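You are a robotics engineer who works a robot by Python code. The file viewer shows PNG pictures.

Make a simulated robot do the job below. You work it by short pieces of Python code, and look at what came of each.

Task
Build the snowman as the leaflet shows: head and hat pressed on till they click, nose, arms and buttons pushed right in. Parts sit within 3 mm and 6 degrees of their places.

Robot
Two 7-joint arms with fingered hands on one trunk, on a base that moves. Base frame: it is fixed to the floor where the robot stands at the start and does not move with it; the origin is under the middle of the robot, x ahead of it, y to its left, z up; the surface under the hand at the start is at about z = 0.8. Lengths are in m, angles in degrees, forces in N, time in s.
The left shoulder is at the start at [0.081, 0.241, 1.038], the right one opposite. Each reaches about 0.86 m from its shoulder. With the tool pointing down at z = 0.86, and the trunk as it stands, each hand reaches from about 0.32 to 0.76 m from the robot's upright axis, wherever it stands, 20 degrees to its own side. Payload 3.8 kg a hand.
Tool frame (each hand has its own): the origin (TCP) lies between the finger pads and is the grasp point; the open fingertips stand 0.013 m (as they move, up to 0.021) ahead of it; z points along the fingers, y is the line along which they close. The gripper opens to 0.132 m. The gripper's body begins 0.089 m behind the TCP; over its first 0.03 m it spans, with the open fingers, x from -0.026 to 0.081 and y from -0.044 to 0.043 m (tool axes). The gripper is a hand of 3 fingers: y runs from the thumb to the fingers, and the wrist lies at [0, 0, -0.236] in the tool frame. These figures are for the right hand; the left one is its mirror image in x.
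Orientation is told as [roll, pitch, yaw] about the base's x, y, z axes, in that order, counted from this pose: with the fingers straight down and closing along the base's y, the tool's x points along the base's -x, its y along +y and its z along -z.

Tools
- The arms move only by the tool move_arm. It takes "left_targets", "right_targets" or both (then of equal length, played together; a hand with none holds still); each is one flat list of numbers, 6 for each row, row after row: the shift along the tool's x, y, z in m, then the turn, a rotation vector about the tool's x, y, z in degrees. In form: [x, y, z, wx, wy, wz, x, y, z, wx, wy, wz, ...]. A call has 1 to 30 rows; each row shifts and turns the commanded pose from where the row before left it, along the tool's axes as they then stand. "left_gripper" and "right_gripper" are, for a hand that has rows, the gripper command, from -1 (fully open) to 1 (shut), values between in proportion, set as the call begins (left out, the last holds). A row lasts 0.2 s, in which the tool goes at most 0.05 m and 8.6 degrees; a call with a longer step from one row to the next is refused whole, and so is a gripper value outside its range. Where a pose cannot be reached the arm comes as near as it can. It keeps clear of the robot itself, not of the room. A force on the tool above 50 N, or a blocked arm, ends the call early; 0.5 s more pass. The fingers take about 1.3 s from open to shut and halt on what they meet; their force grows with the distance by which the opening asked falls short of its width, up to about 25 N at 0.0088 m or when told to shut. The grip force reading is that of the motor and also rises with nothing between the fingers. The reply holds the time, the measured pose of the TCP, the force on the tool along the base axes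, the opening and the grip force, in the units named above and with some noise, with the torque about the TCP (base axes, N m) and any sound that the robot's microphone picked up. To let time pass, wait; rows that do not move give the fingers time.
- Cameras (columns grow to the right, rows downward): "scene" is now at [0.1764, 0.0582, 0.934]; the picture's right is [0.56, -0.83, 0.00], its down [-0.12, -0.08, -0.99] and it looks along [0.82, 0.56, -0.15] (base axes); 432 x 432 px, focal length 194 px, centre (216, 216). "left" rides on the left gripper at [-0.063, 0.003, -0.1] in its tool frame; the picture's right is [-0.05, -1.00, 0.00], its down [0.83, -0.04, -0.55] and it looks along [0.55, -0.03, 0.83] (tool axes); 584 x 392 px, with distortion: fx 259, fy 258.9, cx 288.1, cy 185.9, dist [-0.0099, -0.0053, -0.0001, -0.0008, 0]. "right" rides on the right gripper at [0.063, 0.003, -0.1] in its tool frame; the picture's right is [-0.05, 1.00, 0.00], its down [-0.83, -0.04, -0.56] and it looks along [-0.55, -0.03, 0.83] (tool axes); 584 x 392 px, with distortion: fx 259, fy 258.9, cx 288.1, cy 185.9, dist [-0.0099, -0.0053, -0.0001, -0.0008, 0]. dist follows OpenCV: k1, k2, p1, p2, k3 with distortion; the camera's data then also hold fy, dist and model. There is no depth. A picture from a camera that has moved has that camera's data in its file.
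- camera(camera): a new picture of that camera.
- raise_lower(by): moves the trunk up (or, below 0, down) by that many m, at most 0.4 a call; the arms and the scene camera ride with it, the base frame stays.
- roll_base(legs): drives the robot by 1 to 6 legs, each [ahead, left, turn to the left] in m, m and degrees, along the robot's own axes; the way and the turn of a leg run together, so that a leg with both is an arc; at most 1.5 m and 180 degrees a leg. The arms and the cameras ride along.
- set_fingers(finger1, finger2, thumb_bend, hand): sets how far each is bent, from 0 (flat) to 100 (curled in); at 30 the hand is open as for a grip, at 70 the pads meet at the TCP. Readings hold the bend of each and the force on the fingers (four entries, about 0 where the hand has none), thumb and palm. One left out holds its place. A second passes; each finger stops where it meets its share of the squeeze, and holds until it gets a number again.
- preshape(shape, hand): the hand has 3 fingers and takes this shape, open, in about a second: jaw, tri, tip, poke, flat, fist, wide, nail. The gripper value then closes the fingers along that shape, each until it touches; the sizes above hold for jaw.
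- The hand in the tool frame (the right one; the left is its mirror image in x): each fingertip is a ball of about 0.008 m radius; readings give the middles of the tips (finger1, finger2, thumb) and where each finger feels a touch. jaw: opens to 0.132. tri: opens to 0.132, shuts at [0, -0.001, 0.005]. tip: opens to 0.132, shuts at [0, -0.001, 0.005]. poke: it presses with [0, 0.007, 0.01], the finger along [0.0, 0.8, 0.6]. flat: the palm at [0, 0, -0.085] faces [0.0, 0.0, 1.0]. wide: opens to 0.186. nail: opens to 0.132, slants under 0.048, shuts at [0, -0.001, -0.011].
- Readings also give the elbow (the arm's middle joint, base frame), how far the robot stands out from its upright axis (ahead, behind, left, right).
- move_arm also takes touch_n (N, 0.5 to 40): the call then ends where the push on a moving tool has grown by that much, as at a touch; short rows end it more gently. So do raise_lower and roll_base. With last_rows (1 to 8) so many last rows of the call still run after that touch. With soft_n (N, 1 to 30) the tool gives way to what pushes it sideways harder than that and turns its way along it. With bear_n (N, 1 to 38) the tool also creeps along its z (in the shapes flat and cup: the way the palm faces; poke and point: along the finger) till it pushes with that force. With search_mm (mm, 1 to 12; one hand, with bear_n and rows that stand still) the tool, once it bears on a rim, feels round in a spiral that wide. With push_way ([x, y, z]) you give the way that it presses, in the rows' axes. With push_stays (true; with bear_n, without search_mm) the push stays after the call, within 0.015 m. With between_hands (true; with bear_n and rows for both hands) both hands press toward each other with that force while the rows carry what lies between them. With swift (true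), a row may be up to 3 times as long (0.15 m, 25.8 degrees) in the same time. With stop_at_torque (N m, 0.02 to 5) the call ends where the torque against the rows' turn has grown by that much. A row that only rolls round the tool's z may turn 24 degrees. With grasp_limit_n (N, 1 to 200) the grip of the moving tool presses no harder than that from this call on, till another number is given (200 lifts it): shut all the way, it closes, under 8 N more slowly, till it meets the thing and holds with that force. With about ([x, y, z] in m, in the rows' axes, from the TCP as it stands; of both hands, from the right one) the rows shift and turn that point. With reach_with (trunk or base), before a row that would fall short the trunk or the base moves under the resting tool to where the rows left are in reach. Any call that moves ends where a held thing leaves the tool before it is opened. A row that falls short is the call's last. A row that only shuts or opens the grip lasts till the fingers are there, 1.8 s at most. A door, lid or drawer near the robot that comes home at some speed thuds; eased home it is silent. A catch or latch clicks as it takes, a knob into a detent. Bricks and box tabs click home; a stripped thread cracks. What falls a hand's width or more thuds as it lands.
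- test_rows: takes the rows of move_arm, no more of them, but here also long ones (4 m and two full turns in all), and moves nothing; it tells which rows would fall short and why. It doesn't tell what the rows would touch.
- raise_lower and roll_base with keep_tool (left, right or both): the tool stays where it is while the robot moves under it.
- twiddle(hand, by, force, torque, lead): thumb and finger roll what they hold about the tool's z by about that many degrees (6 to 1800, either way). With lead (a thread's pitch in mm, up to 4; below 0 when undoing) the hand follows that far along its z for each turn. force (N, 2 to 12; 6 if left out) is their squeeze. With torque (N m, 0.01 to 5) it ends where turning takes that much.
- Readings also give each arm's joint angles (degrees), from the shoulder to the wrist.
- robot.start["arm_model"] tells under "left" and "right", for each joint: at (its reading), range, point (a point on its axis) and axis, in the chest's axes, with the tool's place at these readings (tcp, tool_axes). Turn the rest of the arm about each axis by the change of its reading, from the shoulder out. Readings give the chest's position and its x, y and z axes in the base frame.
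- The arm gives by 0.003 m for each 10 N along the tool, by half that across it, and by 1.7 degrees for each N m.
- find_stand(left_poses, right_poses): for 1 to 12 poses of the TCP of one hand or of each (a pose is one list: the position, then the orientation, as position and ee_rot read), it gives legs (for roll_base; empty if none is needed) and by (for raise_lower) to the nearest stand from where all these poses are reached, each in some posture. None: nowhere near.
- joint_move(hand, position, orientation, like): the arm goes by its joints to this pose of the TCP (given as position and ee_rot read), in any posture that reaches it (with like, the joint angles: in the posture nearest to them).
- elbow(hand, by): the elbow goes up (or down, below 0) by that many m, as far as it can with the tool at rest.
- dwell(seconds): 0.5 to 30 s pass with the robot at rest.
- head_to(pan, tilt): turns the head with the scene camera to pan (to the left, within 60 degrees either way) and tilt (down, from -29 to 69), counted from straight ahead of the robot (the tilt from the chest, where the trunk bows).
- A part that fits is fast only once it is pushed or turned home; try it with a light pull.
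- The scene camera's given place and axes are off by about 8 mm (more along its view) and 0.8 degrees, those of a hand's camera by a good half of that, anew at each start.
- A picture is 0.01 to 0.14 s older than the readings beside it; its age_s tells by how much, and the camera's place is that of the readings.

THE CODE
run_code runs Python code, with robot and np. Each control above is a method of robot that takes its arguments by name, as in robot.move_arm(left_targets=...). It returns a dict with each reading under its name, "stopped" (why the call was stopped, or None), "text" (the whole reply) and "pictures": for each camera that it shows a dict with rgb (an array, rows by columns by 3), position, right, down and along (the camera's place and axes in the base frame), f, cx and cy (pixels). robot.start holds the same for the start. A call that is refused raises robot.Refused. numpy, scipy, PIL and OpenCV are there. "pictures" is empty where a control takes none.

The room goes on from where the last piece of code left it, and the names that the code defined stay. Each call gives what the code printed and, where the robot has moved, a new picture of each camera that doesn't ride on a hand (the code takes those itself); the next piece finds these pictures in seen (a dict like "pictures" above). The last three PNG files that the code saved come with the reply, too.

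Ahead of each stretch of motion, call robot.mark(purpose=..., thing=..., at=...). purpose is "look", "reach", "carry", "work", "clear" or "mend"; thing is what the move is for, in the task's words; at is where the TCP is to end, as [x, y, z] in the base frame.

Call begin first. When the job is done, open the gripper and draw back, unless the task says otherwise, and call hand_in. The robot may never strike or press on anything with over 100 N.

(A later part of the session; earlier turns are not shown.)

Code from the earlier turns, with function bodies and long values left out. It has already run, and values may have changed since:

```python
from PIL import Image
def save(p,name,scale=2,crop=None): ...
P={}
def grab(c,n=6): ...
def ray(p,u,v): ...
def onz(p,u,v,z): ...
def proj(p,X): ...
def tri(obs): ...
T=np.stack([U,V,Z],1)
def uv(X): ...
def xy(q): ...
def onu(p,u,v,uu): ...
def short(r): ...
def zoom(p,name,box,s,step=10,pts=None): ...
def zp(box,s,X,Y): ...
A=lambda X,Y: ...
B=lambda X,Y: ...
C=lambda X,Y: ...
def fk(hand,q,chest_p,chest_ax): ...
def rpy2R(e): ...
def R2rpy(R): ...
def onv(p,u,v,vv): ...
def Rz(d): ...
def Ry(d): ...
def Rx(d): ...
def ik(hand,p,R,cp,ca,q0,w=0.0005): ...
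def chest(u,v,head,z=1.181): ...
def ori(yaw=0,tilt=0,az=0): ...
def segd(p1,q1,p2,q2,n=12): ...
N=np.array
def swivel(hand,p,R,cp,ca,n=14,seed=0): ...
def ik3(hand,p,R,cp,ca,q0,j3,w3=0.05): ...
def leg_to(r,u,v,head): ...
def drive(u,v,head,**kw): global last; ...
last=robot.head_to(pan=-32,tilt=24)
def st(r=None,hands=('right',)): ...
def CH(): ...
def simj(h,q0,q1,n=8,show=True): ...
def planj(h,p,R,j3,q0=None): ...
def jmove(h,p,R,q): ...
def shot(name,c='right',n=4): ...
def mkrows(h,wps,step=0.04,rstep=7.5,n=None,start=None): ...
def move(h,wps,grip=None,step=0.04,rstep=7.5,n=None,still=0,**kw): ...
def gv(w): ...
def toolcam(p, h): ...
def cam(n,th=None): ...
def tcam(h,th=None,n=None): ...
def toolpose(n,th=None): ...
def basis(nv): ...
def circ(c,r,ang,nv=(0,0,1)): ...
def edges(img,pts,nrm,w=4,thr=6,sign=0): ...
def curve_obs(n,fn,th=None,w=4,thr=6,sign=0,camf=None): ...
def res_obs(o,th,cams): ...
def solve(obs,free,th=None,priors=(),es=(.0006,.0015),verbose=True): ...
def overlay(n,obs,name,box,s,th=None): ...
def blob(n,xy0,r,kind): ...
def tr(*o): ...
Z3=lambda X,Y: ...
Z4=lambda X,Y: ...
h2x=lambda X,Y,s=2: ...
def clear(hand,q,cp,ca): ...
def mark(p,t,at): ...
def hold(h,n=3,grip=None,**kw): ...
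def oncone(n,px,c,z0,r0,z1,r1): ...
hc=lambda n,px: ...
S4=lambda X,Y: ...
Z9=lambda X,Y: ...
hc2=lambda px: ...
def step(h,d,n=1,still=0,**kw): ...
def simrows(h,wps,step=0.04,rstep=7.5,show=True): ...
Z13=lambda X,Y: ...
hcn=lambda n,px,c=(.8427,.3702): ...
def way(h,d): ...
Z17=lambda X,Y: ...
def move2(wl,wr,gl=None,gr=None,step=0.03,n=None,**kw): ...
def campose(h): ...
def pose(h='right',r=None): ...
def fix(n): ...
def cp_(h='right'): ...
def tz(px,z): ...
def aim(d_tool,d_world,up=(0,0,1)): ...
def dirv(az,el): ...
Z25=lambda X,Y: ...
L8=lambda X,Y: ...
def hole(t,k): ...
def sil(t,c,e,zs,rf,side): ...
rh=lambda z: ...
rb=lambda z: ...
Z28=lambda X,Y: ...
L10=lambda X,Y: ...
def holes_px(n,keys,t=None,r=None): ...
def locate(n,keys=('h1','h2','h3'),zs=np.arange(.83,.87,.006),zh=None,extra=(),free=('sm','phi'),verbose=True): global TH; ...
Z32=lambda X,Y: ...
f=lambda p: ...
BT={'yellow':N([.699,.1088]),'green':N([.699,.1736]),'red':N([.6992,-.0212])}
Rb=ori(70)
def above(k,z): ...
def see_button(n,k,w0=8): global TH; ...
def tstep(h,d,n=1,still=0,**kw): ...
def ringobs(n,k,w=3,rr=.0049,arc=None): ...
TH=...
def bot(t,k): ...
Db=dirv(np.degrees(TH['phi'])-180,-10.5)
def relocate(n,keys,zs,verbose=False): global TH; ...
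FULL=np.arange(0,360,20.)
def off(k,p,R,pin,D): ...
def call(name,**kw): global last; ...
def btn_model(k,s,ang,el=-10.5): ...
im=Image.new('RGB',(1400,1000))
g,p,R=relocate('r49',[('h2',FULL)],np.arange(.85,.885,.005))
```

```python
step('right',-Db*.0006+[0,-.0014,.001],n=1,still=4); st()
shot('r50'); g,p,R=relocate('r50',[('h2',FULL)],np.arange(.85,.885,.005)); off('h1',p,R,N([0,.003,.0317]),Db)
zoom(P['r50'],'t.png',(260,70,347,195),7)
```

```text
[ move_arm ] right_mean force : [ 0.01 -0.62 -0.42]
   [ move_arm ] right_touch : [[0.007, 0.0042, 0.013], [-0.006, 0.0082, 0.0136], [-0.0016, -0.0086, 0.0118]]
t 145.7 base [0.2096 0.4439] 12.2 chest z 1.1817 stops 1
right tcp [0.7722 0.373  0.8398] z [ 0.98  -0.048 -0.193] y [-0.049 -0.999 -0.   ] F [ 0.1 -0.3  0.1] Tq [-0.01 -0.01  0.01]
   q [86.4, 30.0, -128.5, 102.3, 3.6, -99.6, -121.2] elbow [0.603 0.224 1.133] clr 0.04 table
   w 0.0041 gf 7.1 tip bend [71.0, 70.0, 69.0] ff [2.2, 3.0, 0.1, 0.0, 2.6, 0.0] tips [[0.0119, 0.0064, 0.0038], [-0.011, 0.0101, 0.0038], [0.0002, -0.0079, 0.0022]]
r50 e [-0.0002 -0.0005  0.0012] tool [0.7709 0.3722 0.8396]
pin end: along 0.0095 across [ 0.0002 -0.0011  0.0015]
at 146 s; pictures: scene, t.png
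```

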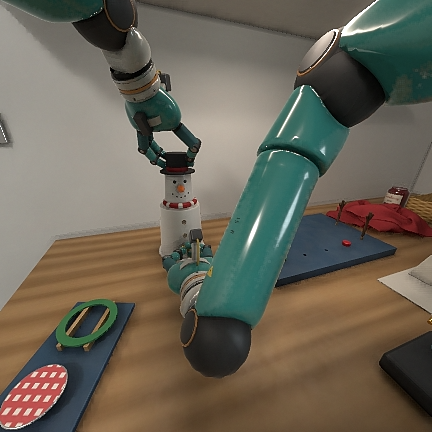

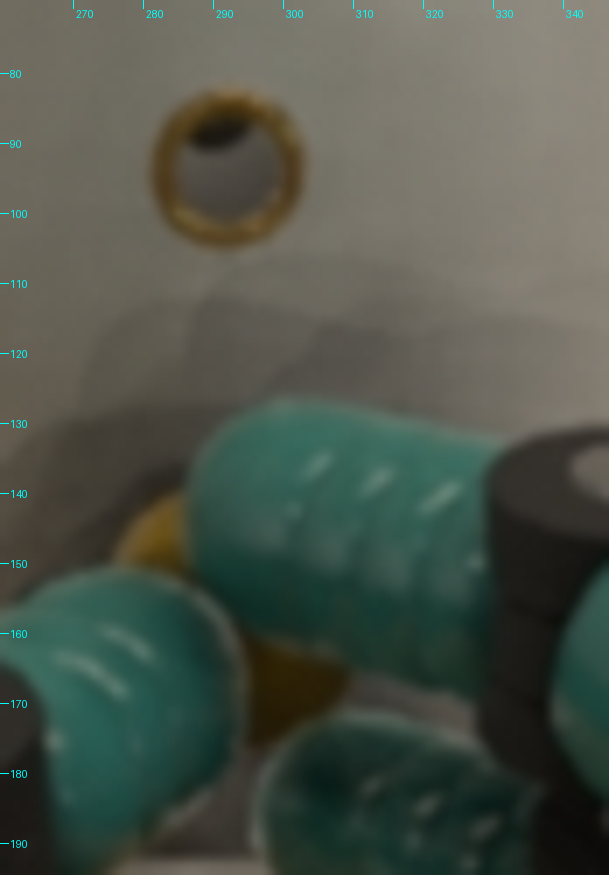

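```python
mark('mend','the yellow button',hole(TH,'h1')-Db*.022)
def press_pose(k,R,gap):   # lower fingertip on the button's centre
    return hole(TH,k)-Db*(.009+gap)-R@N([-.012,.002,.014])
hold('right',1,grip=gv(.016)); fix('r50')
tg=press_pose('h1',R,.005); print(tg-p)
move('right',[(p-Db*.006,None),(tg,None)],step=0.006)
hold('right',1,grip=gv(.004)); st()
shot('r51'); g,p,R=relocate('r51',[('h2',FULL)],np.arange(.85,.885,.005)); print('to go',press_pose('h1',R,0)-p)
zoom(P['r51'],'t.png',(250,90,360,230),6)
```

```text
[ move_arm ] right_mean force : [ 0.08 -0.39 -0.12]
[-0.0037 -0.0003  0.0111]
   [ move_arm ] right_mean force : [ 0.06 -0.01 -0.08]
t 148.8 base [0.2096 0.4439] 12.2 chest z 1.1817 stops 1
right tcp [0.7693 0.372  0.8487] z [ 0.98  -0.048 -0.193] y [-0.049 -0.999 -0.   ] F [ 0.3 -0.5 -0.3] Tq [ 0.    0.   -0.01]
   q [87.5, 31.0, -128.4, 104.8, 3.9, -100.8, -121.5] elbow [0.607 0.221 1.136] clr 0.05 table
   w 0.0038 gf 0.1 tip bend [68.0, 68.0, 69.0] ff [0.0, 0.0, 0.1, 0.0, 0.0, 0.0] tips [[0.0126, 0.0098, 0.0066], [-0.012, 0.0106, 0.0057], [0.0002, -0.0117, 0.0036]]
r51 e [ 0.0012 -0.0001  0.0008] tool [0.7678 0.3709 0.8499]
to go [ 0.0043  0.0009 -0.0001]
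at 149 s; pictures: scene, t.png
```

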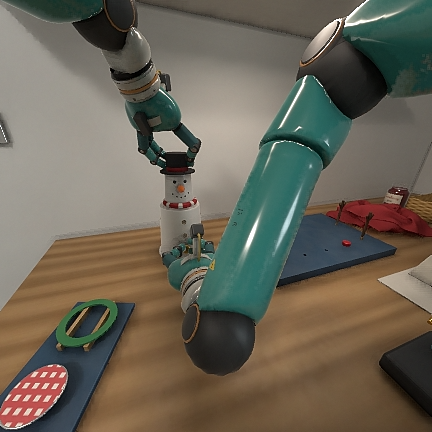

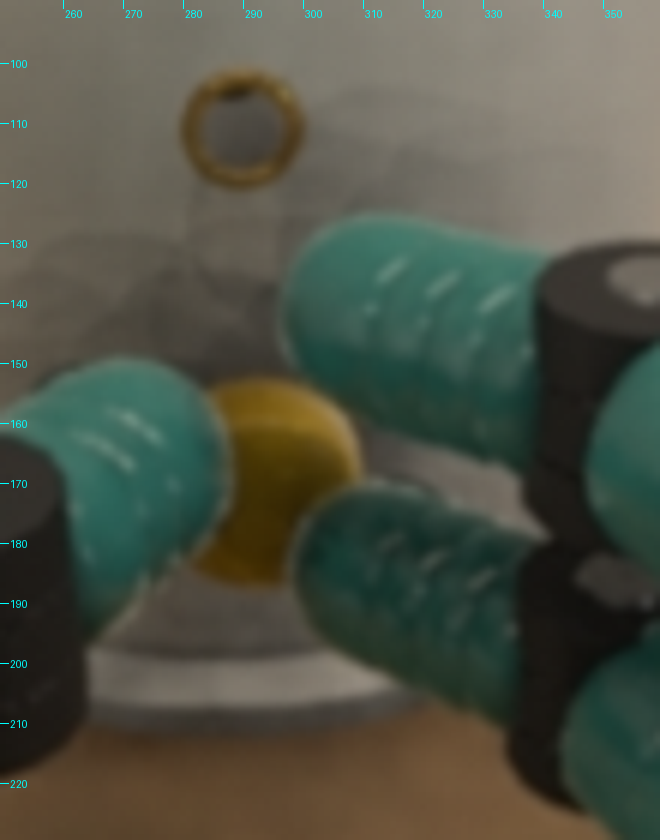

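```python
st()
shot('r52')
```

```text
t 148.8 base [0.2096 0.4439] 12.2 chest z 1.1817 stops 1
right tcp [0.7693 0.372  0.8487] z [ 0.98  -0.048 -0.193] y [-0.049 -0.999 -0.   ] F [ 0.3 -0.5 -0.3] Tq [ 0.    0.   -0.01]
   q [87.5, 31.0, -128.4, 104.8, 3.9, -100.8, -121.5] elbow [0.607 0.221 1.136] clr 0.05 table
   w 0.0038 gf 0.1 tip bend [68.0, 68.0, 69.0] ff [0.0, 0.0, 0.1, 0.0, 0.0, 0.0] tips [[0.0126, 0.0098, 0.0066], [-0.012, 0.0106, 0.0057], [0.0002, -0.0117, 0.0036]]
at 149 s; pictures: none, as the robot has not moved
```

```python
save(P['r52'],'a.png') if False else Image.fromarray(P['r52']['rgb']).resize((1168,784),Image.BICUBIC).save('a.png')
shot('l20','left'); Image.fromarray(P['l20']['rgb']).resize((1168,784),Image.BICUBIC).save('b.png')
shot('s18','scene'); Image.fromarray(P['s18']['rgb']).resize((864,864),Image.BICUBIC).save('c.png')
print(hole(TH,'h1'),Db)
```

```text
[0.7923 0.369  0.8337] [ 0.983  -0.0243 -0.1822]
at 149 s; pictures: a.png, b.png, c.png
```

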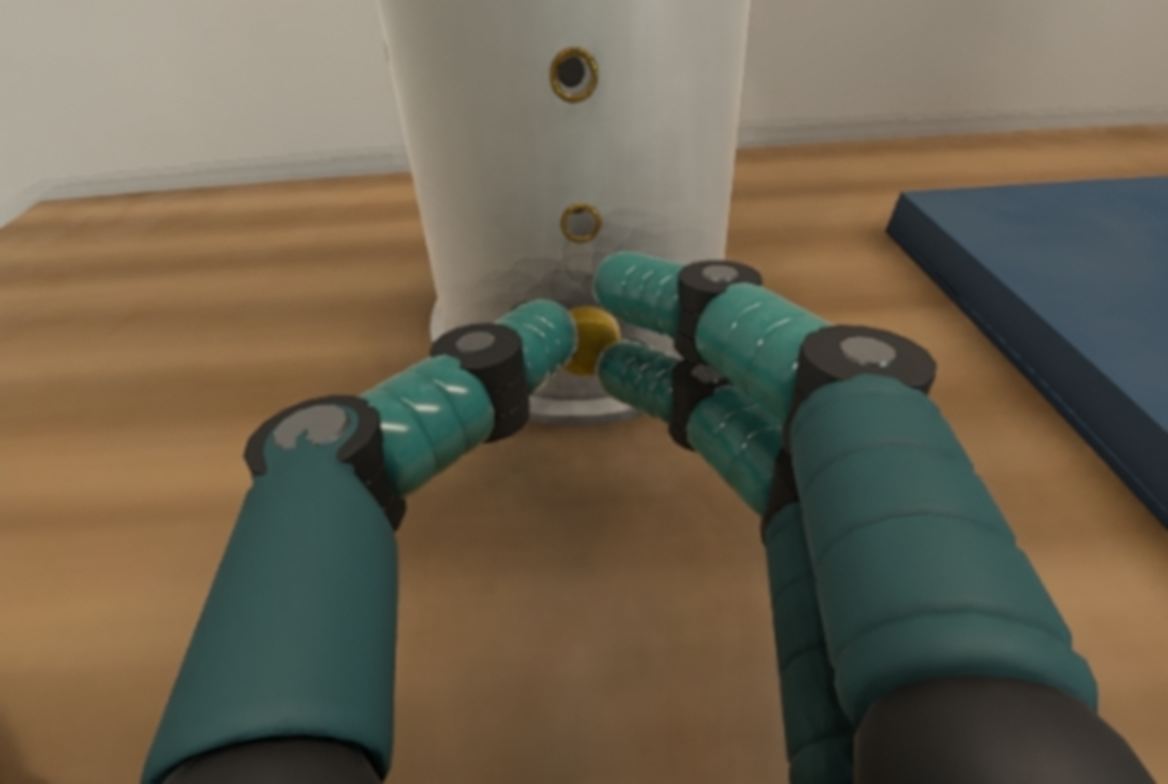

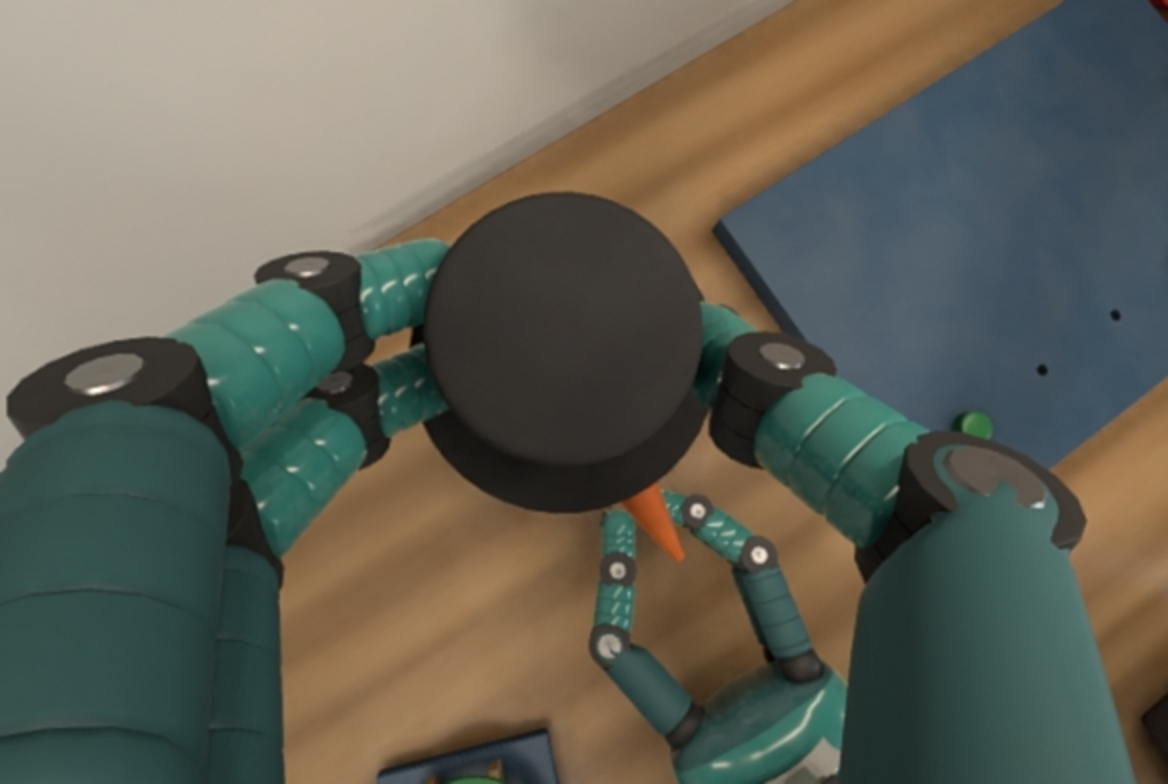

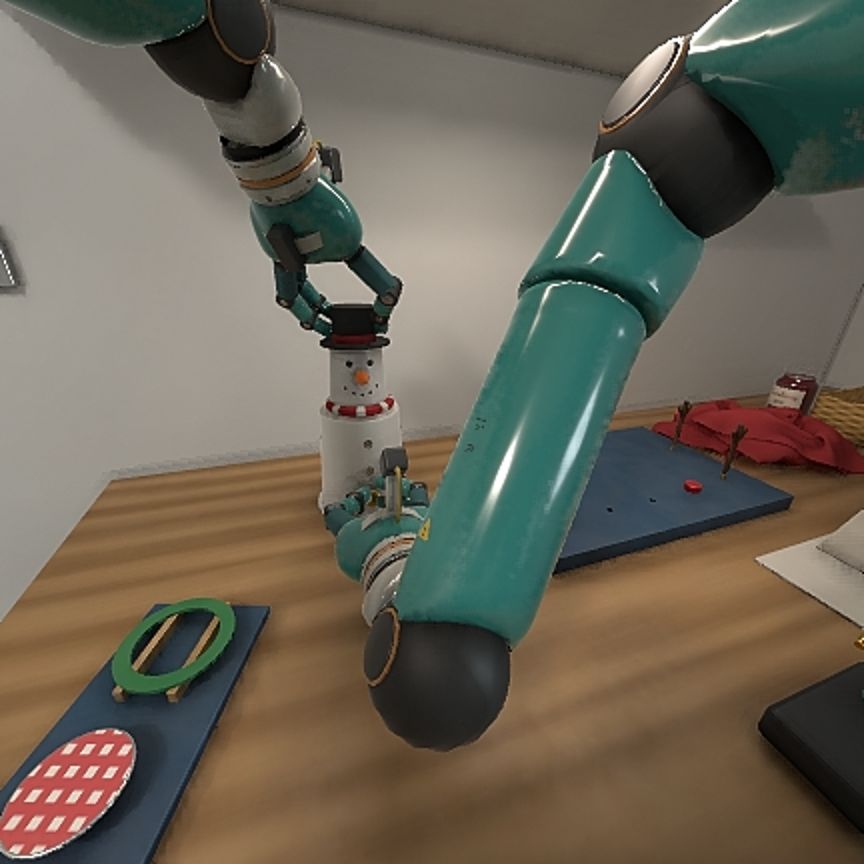

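```python
p,R=pose('right'); p=uv(p); Rt=T.T@R
b=hole(TH,'h1')-Db*.009
print('button front in tool',Rt.T@(b-p))
mark('mend','yellow button',b-Rt@N([-.012,.008,.014]))
tstep('right',[0,-.0065,.001],n=1)
r=hold('right',8,bear_n=15,push_way=way('right',Db))
st(); print(r['text'][-700:])
shot('r53'); save(P['r53'],'a.png',4,(220,100,380,230))
p,R=toolpose('r53'); print(p, R.T@(hole(TH,'h1')-p))
```

```text
button front in tool [-0.0113  0.0009  0.0182]
   [ move_arm ] right_mean force : [-11.72  -2.51   4.05]
   [ move_arm ] right_touch : [None, [-0.0071, 0.0069, 0.0143], None]
t 151.2 base [0.2096 0.4439] 12.2 chest z 1.1816 stops 1
right tcp [0.7746 0.3786 0.8487] z [ 0.98  -0.047 -0.192] y [-0.047 -0.999  0.004] F [-14.7  -3.1   6.2] Tq [-0.06  0.07 -0.11]
   q [87.5, 30.3, -127.9, 103.0, 4.5, -99.3, -122.2] elbow [0.602 0.225 1.134] clr 0.049 table
   w 0.003 gf 0.0 tip bend [69.0, 70.0, 69.0] ff [0.1, 15.0, 0.0, 0.0, 0.0, 0.1] tips [[0.0126, 0.0098, 0.0066], [-0.0127, 0.0086, 0.0053], [0.0002, -0.0117, 0.0036]]
nd: [69.0, 70.0, 69.0]
right_finger forces: [0.1, 15.0, 0.0, 0.0, 0.0, 0.1]
right_fingertips: [[0.0126, 0.0098, 0.0066], [-0.0127, 0.0086, 0.0053], [0.0002, -0.0117, 0.0036]]
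right_touch: [-, [-0.0071, 0.0069, 0.0143], -]
right_joint angles: [87.5, 30.3, -127.9, 103.0, 4.5, -99.3, -122.2]
right_elbow: [0.4584, 0.4501, 1.1344]
right joints allow a turn about the tool's z of: [360.0, -70.0]
trunk travel left (down, up): [-0.479, 0.002]
robot x, y, heading: [0.0109, 0.4908, 36.2]
stands out: [0.651, 0.28, 0.31, 0.362]
chest position: [-0.0019, 0.48, 1.1816]
chest axes: [[0.8002, 0.5853, -0.1308], [-0.5904, 0.8071, -0.0004], [0.1053, 0.0776, 0.9914]]
head pan, tilt: [-31.9, 24.0]
stops so far: 1
[0.7724 0.3772 0.8468] [-0.0088  0.0071  0.0224]
at 151 s; pictures: scene, a.png
```

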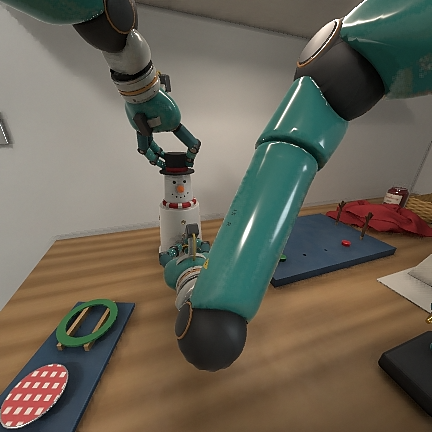

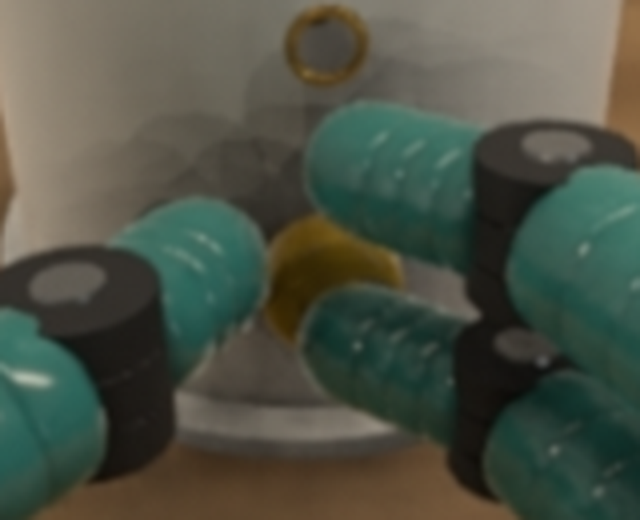

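```python
print(BT.keys())
p=uv(pose('right')[0])
kg=[k for k in BT if k.startswith('g')][0]
wps=[(p-Db*.03+N([0,-.003,.004]),None),([.715,.28,.90],ori(125,52,0)),([.703,.19,.89],ori(80,12,0)),(above(kg,.865),Rb)]
print(simrows('right',wps))
```

```text
dict_keys(['yellow', 'green', 'red'])
   [0.737 0.359 0.867] [  88.   36. -125.  115.    5. -104. -117.] 0.0 0.0 0.077 gun
   [0.729 0.335 0.882] [  88.   45. -120.  123.    7. -100. -109.] 0.0 0.0 0.073 gun
   [0.722 0.312 0.893] [  88.   55. -116.  130.    9.  -94. -102.] 0.0 0.0 0.074 gun
   [0.717 0.29  0.899] [  88.   65. -112.  134.   12.  -84.  -95.] 0.0 0.0 0.075 gun
   [0.712 0.267 0.9  ] [  88.   72. -109.  135.   21.  -75.  -91.] 0.0 0.0 0.091 gun
   [0.709 0.243 0.899] [  91.   78. -106.  132.   37.  -68.  -91.] 0.0 0.0 0.102 leafTop
   [0.706 0.22  0.896] [  92.   82. -105.  127.   54.  -61.  -94.] 0.0 0.0 0.104 leafTop
   [0.704 0.199 0.892] [  92.   85. -104.  120.   71.  -57. -101.] 0.0 0.0 0.099 leafTop
   [0.702 0.181 0.88 ] [  91.   84. -103.  110.   88.  -58. -107.] 0.0 0.0 0.093 leafTop
   [0.701 0.173 0.865] [  89.   81. -103.  104.   95.  -60. -110.] 0.0 0.0 0.087 leafTop
(0.063, 'table')
at 151 s; pictures: none, as the robot has not moved
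```

```python
mark('reach','green button',above('green',.835))
move('right',wps,grip=gv(.028)); st()
shot('r54'); g=see_button('r54','green'); save(P['r54'],'a.png',2)
```

```text
t 155.4 base [0.2096 0.4439] 12.2 chest z 1.1826 stops 1
right tcp [0.7087 0.1736 0.8637] z [ 0.003  0.004 -1.   ] y [-0.942  0.335 -0.002] F [-0.3 -1.   0.5] Tq [0.   0.01 0.02]
   q [90.5, 80.7, -104.2, 102.4, 96.6, -59.4, -111.3] elbow [ 0.517 -0.005  1.246] clr 0.091 leafTop
   w 0.0268 gf 0.1 tip bend [61.0, 61.0, 62.0] ff [0.1, 0.0, 0.0, 0.0, 0.0, 0.1] tips [[0.0117, 0.0217, 0.0054], [-0.0128, 0.0227, 0.0057], [-0.0004, -0.022, 0.0031]]
r54 e [ 0.001  -0.0005  0.0024] tool [0.7089 0.1721 0.866 ] button in tool [0.0021 0.0099 0.0359]
at 155 s; pictures: scene, a.png
```

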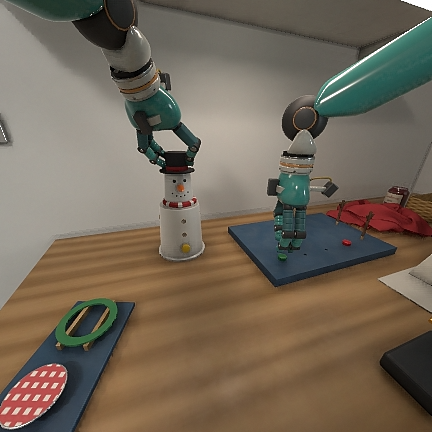

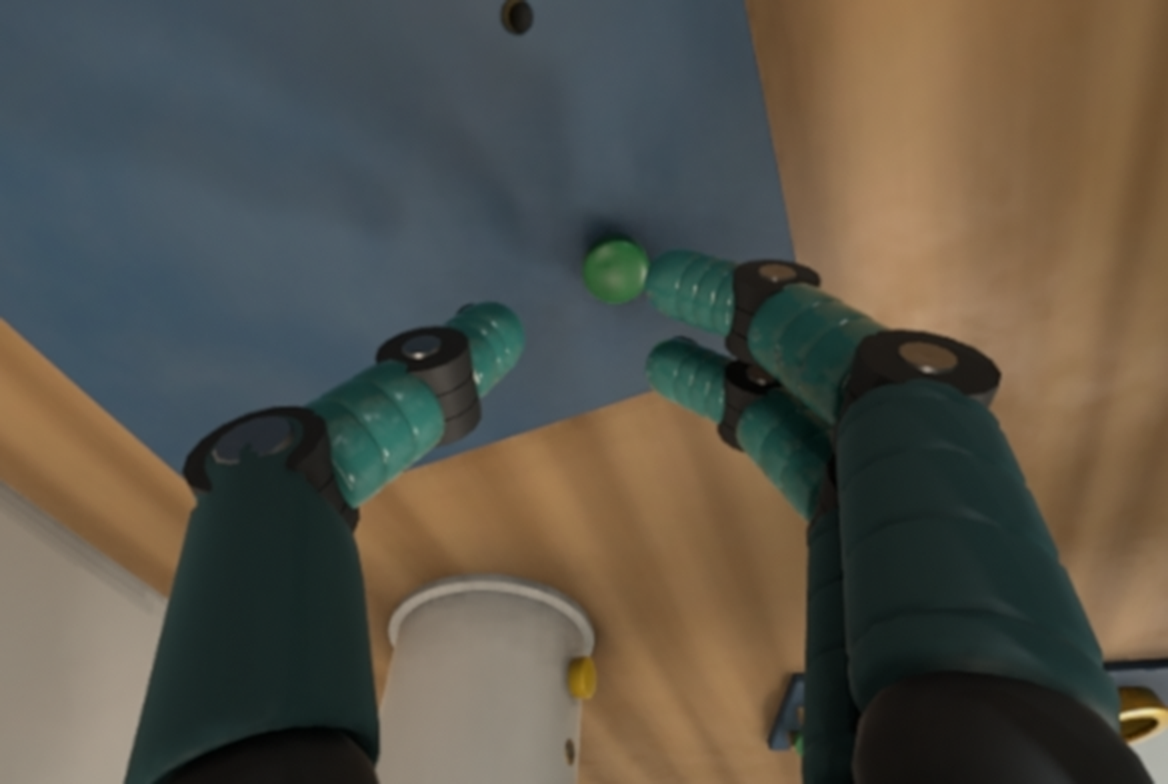

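```python
a=above('green',.8378)
move('right',[(a+N([0,0,.012]),Rb),(a,Rb)],n=3,still=1); st()
shot('r55'); g=see_button('r55','green',5); save(P['r55'],'a.png',5,(220,100,380,230))
```

```text
t 156.6 base [0.2096 0.4439] 12.2 chest z 1.1826 stops 1
right tcp [0.6999 0.1745 0.8386] z [ 0.005  0.004 -1.   ] y [-0.938  0.345 -0.003] F [-0.1  0.3  0.2] Tq [ 0.    0.   -0.02]
   q [87.6, 79.4, -104.8, 103.0, 93.6, -56.3, -108.5] elbow [ 0.522 -0.002  1.238] clr 0.076 leafTop
   w 0.0268 gf 0.2 tip bend [61.0, 61.0, 62.0] ff [0.0, 0.0, 0.0, 0.1, 0.0, 0.1] tips [[0.0117, 0.0217, 0.0054], [-0.0128, 0.0227, 0.0057], [-0.0004, -0.022, 0.0031]]
r55 e [ 0.     -0.0012  0.0022] tool [0.6998 0.173  0.84  ] button in tool [-0.0002  0.001   0.01  ]
at 157 s; pictures: scene, a.png
```

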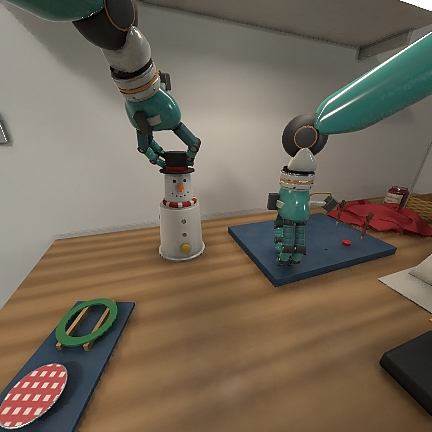

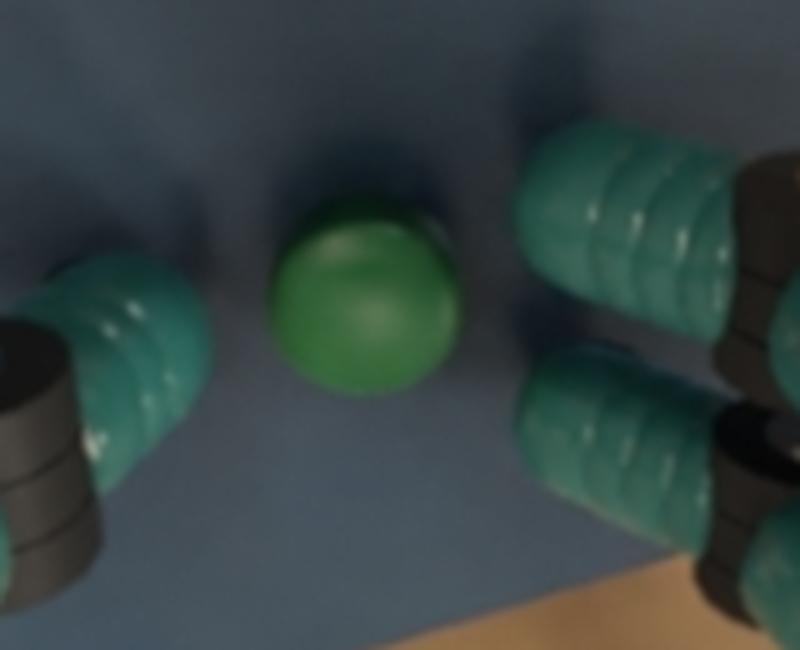

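```python
tstep('right',[0,-.0008,.0035],still=2,bear_n=2.5); st()
hold('right',1,grip=1,grasp_limit_n=10); hold('right',2); st()
shot('r56'); save(P['r56'],'a.png',5,(220,100,380,230))
```

```text
[ move_arm ] right_mean force : [-1.34 -0.26  5.12]
   [ move_arm ] right_touch : [[0.0123, 0.0209, 0.0153], [-0.0099, 0.0219, 0.0154], None]
t 157.5 base [0.2096 0.4439] 12.2 chest z 1.1827 stops 1
right tcp [0.6998 0.1742 0.8337] z [ 0.001  0.003 -1.   ] y [-0.938  0.345  0.   ] F [-0.4 -0.   3.2] Tq [0.01 0.08 0.01]
   q [87.2, 79.1, -104.7, 102.5, 93.8, -56.2, -108.8] elbow [0.521 0.001 1.235] clr 0.075 leafTop
   w 0.0274 gf 0.0 tip bend [61.0, 61.0, 62.0] ff [2.2, 1.5, 0.1, 0.0, 0.1, 0.0] tips [[0.0119, 0.022, 0.0053], [-0.0121, 0.0229, 0.005], [-0.0004, -0.022, 0.0031]]
   [ move_arm ] right_mean force : [-1.21  0.43  3.55]
   [ move_arm ] right_touch : [[0.0128, 0.0149, 0.0149], [-0.0091, 0.013, 0.0157], [0.0047, -0.0167, 0.0144]]
   [ move_arm ] right_mean force : [-0.06 -0.09  3.17]
   [ move_arm ] right_touch : [[0.0094, 0.01, 0.0084], [-0.0071, 0.0061, 0.0054], [0.001, -0.006, 0.0047]]
t 159.1 base [0.2096 0.4439] 12.2 chest z 1.1826 stops 1
right tcp [0.7026 0.1728 0.8339] z [ 0.007  0.003 -1.   ] y [-0.938  0.345 -0.005] F [ 0.3 -0.3  3.2] Tq [-0.03  0.05  0.  ]
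   q [87.2, 79.2, -104.7, 102.6, 93.5, -56.0, -108.6] elbow [ 0.525 -0.003  1.234] clr 0.075 leafTop
   w 0.0082 gf 10.5 tip bend [67.0, 70.0, 67.0] ff [7.7, 2.3, 0.1, 0.0, 8.5, 0.0] tips [[0.0115, 0.0129, 0.0047], [-0.012, 0.0085, 0.0045], [0.0001, -0.0123, 0.004]]
at 159 s; pictures: scene, a.png
```

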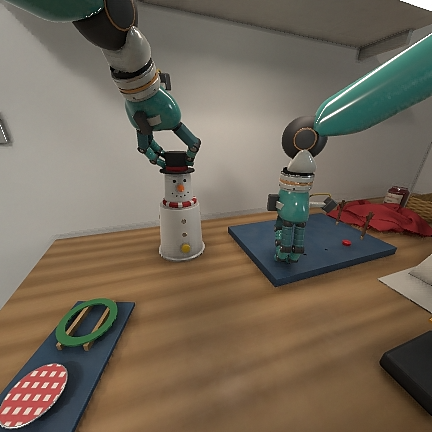

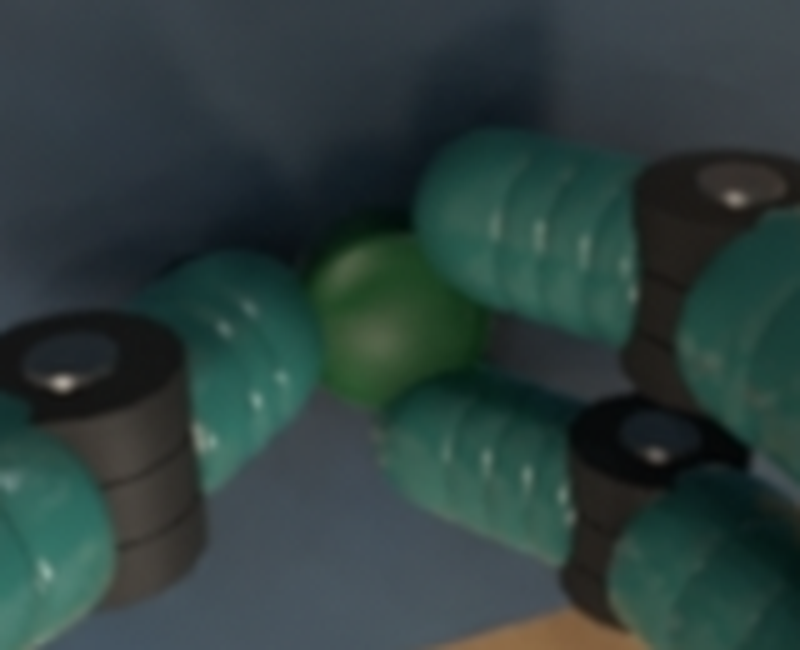

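```python
mark('carry','green button',hole(TH,'h2')-Db*.015)
step('right',[0,0,.028],n=4); st()
shot('r57'); save(P['r57'],'a.png',5,(220,100,380,230))
shot('s19','scene'); save(P['s19'],'b.png',10,(260,215,320,275))
shot('l21','left'); save(P['l21'],'c.png',8,(440,150,560,260))
```

```text
[ move_arm ] right_touch : [[0.007, 0.0095, 0.0055], [-0.0071, 0.0064, 0.0054], [0.0012, -0.0065, 0.0051]]
t 160.3 base [0.2096 0.4439] 12.2 chest z 1.1826 stops 1
right tcp [0.701  0.1727 0.8605] z [ 0.007  0.003 -1.   ] y [-0.938  0.345 -0.005] F [0.6 0.6 0.1] Tq [-0.02  0.03 -0.02]
   q [89.4, 81.7, -103.3, 104.7, 94.8, -59.3, -109.0] elbow [ 0.512 -0.006  1.247] clr 0.086 leafTop
   w 0.0079 gf 10.3 tip bend [67.0, 70.0, 68.0] ff [5.7, 2.7, 0.0, 0.0, 7.7, 0.1] tips [[0.0117, 0.015, 0.0052], [-0.0125, 0.0086, 0.0039], [0.0001, -0.0123, 0.004]]
at 160 s; pictures: scene, a.png, b.png, c.png
```

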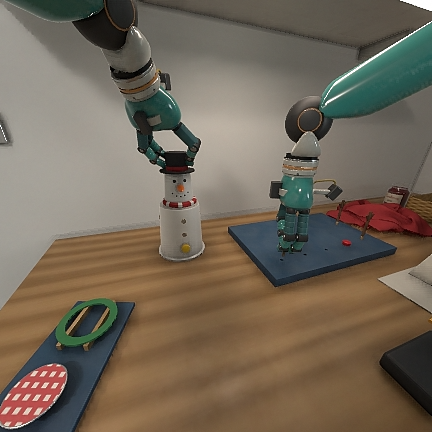

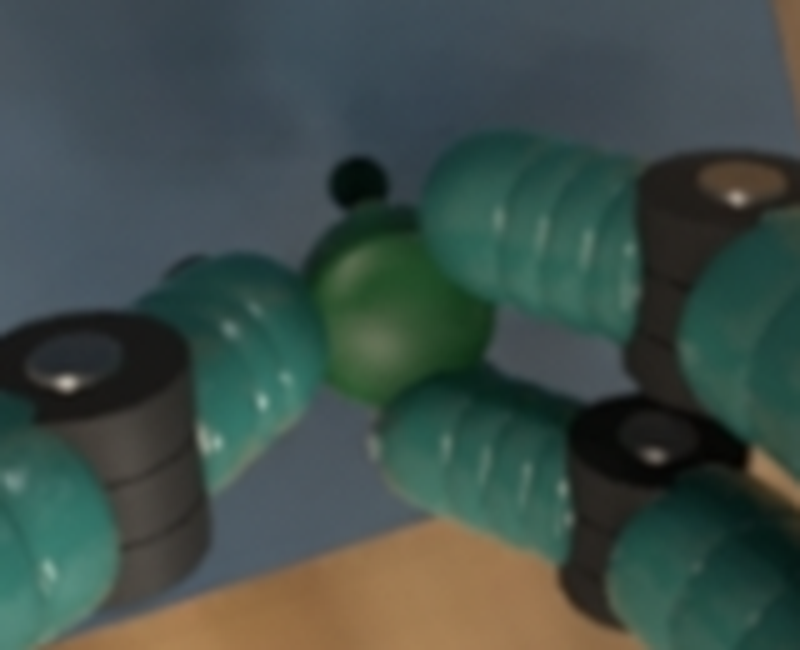

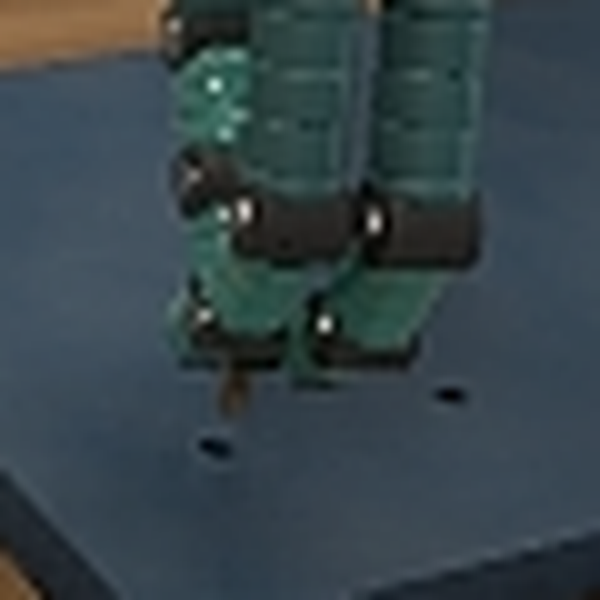

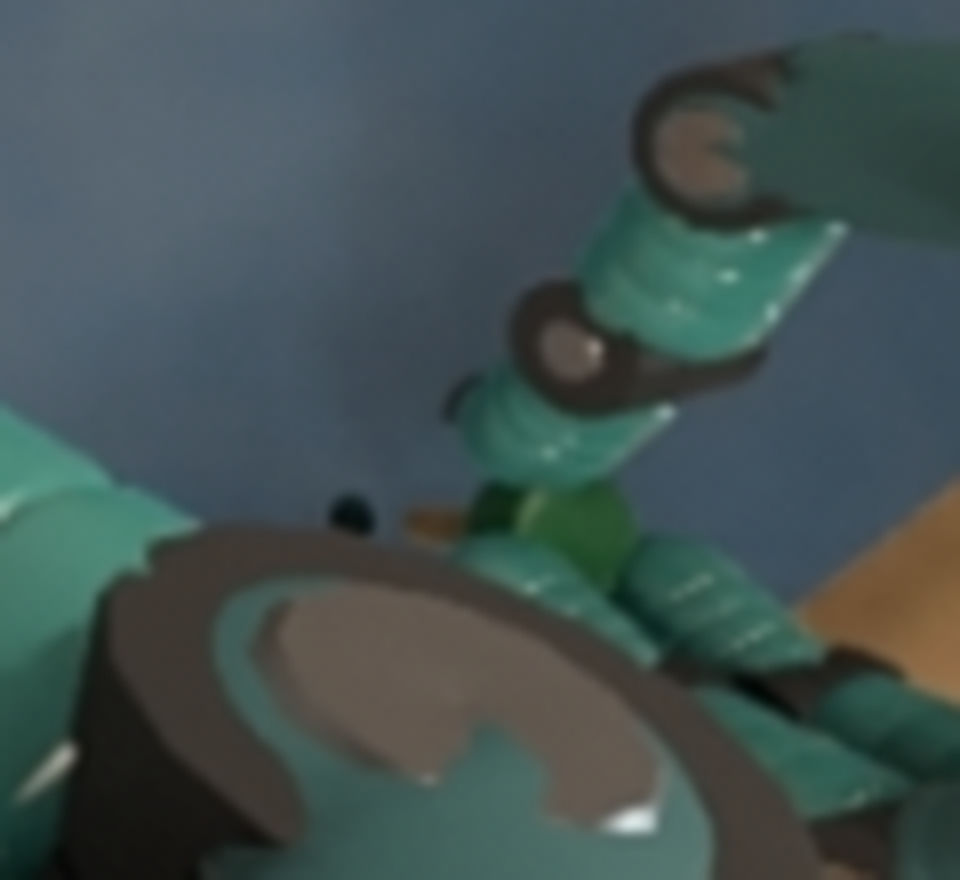

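```python
c=tcam('right')
def btn_pts(c0,d):
    d=N(d,float)/np.linalg.norm(d); a=np.arange(0,360,10.)
    return np.r_[circ(c0,.0093,a,d),circ(c0+d*.009,.0093,a,d),circ(c0+d*.0265,.0028,a[::3],d)]
c0=N([.001,.0035,.005])
zoom(P['r57'],'a.png',(260,120,340,200),11,pts=proj(c,btn_pts(c0,[0,-.03,1])))
p,R=toolpose('r57')
print(proj(cam('l21'),p+R@(c0+N([0,0,.0265]))),zp((440,150,560,260),8,405,522))
print(proj(cam('s19'),p+R@(c0+N([0,0,.0265]))),zp((260,215,320,275),10,232,415))
```

```text
[[492.2042 216.6896]] (490.125, 214.75)
[[283.243  256.3547]] (282.7, 256.0)
at 160 s; pictures: a.png
```

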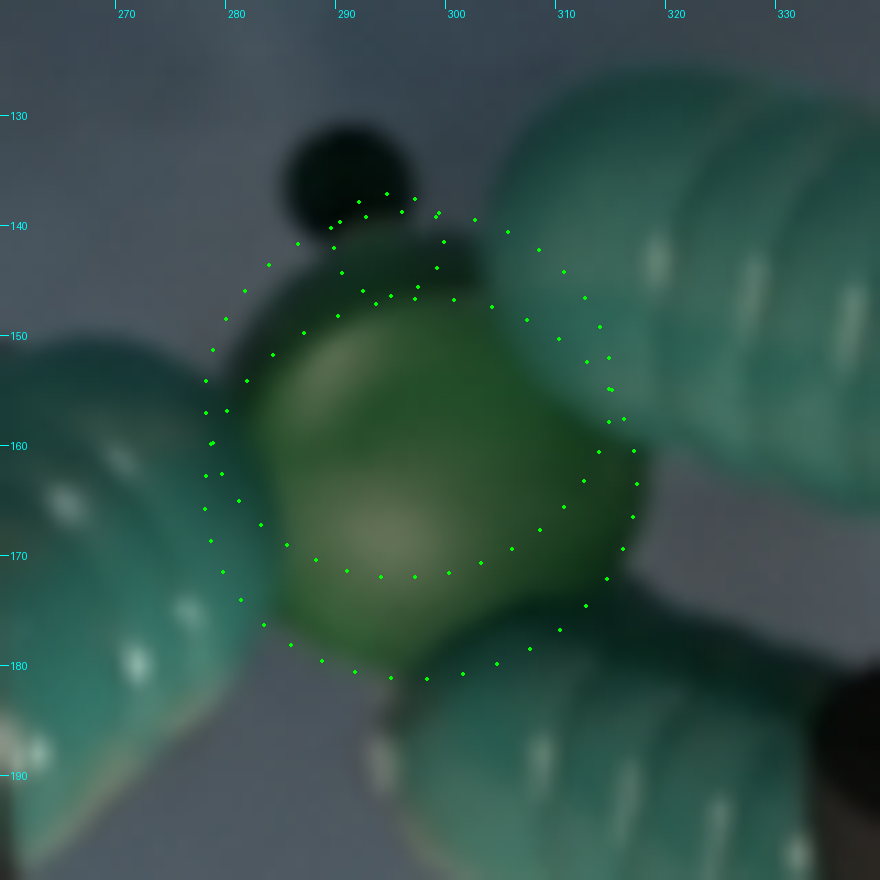

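```python
db=N([-.01,-.045,1]); pinb=N([.0004,.0026,.0317]); RI=aim(db,Db)
tgt=hole(TH,'h2')-Db*.015-(T.T@RI)@pinb
wps=[([.701,.19,.89],ori(85,15,0)),([.712,.28,.905],ori(128,54,0)),(tgt-Db*.012,RI),(tgt,RI)]
print(simrows('right',wps))
move('right',wps,still=1); st()
shot('r58'); save(P['r58'],'a.png',2)
```

```text
[0.7   0.184 0.884] [  91.   86. -103.  116.   81.  -56. -106.] 0.0 0.0 0.093 leafTop
   [0.702 0.199 0.894] [  91.   86. -103.  124.   64.  -57. -101.] 0.0 0.0 0.097 leafTop
   [0.704 0.221 0.899] [  90.   83. -104.  131.   47.  -63.  -95.] 0.0 0.0 0.1 leafTop
   [0.706 0.245 0.903] [  88.   78. -105.  135.   31.  -71.  -93.] 0.0 0.0 0.096 leafTop
   [0.71  0.27  0.905] [  86.   72. -108.  137.   16.  -79.  -94.] 0.0 0.0 0.082 gun
   [0.715 0.294 0.904] [  86.   64. -111.  135.    9.  -89.  -99.] 0.0 0.0 0.072 gun
   [0.719 0.317 0.899] [  87.   53. -115.  130.    7.  -99. -106.] 0.0 0.0 0.073 gun
   [0.725 0.341 0.89 ] [  87.   43. -119.  124.    6. -105. -114.] 0.0 0.0 0.075 gun
   [0.733 0.366 0.88 ] [  88.   35. -124.  116.    4. -109. -121.] 0.0 0.0 0.082 gun
   [0.748 0.374 0.874] [  88.   32. -126.  111.    4. -107. -124.] 0.0 0.0 0.069 table
(0.069, 'table')
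   [ move_arm ] right_touch : [[0.0069, 0.01, 0.0056], [-0.0075, 0.0064, 0.0046], [-0.0003, -0.0047, 0.0037]]
t 164.7 base [0.2096 0.4439] 12.2 chest z 1.1829 stops 1
right tcp [0.751  0.3761 0.8738] z [ 0.982 -0.072 -0.176] y [-0.07  -0.997  0.015] F [-0.2 -1.   0.5] Tq [0.05 0.03 0.  ]
   q [88.9, 31.5, -126.0, 110.3, 5.4, -106.8, -124.1] elbow [0.608 0.223 1.146] clr 0.072 table
   w 0.0072 gf 6.7 tip bend [67.0, 69.0, 68.0] ff [5.4, 2.3, 0.0, 0.0, 5.4, 0.0] tips [[0.0122, 0.0128, 0.0057], [-0.0123, 0.0091, 0.0049], [0.0001, -0.0123, 0.004]]
at 165 s; pictures: scene, a.png
```

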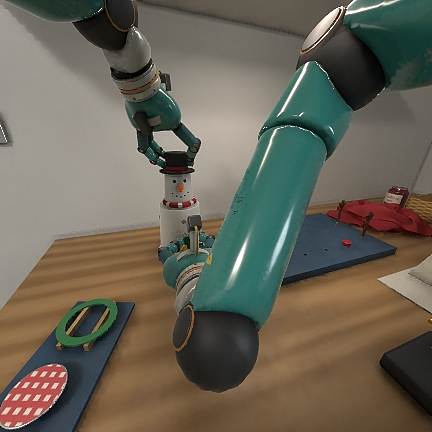

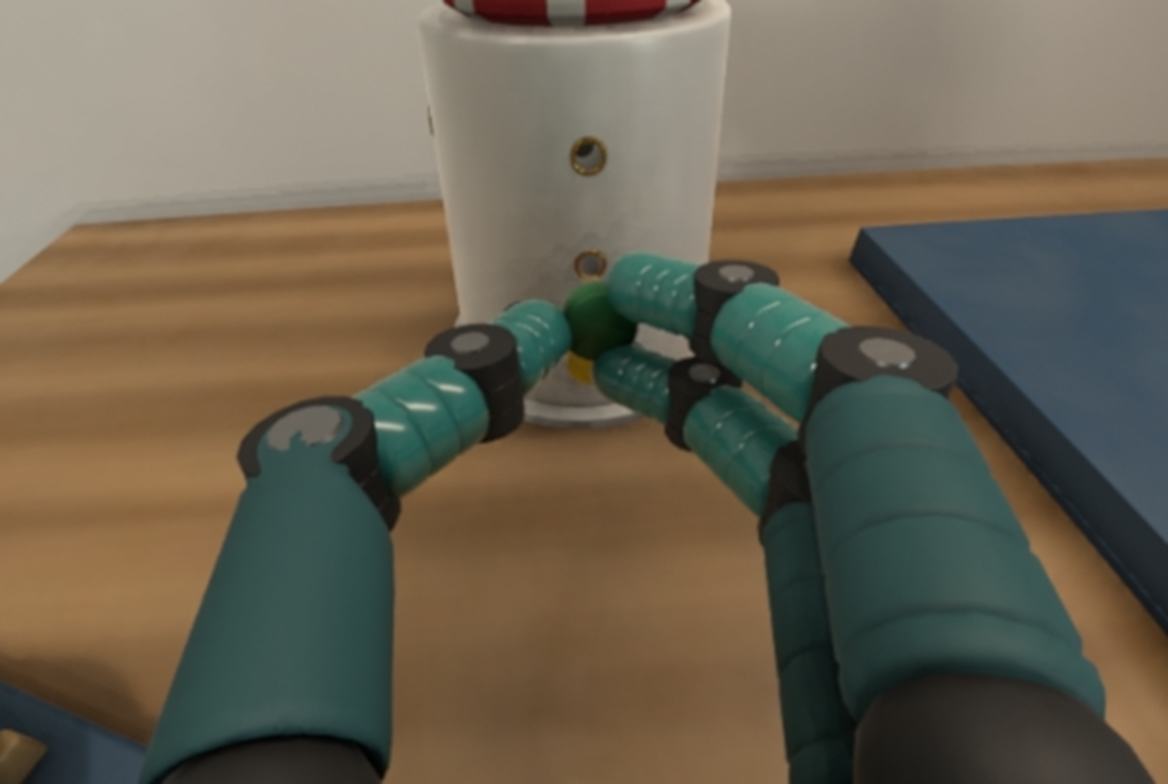

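```python
print(FULL)
g,p,R=relocate('r58',[('h3',FULL),('h2',FULL)],np.arange(.865,.915,.004))
off('h2',p,R,pinb,Db)
overlay('r58',g,'a.png',(200,0,380,200),5)
zoom(P['r58'],'b.png',(260,110,340,200),10,pts=proj(tcam('right'),btn_pts(N([.001,.004,.005]),db)))
shot('l22','left'); save(P['l22'],'c.png',8,(280,220,400,330))
```

```text
[  0.  20.  40.  60.  80. 100. 120. 140. 160. 180. 200. 220. 240. 260. 280. 300. 320. 340.]
r58 e [-0.0017  0.0006  0.0007] tool [0.7469 0.3753 0.8741]
pin end: along -0.0165 across [ 0.      0.0011 -0.    ]
at 165 s; pictures: a.png, b.png, c.png
```

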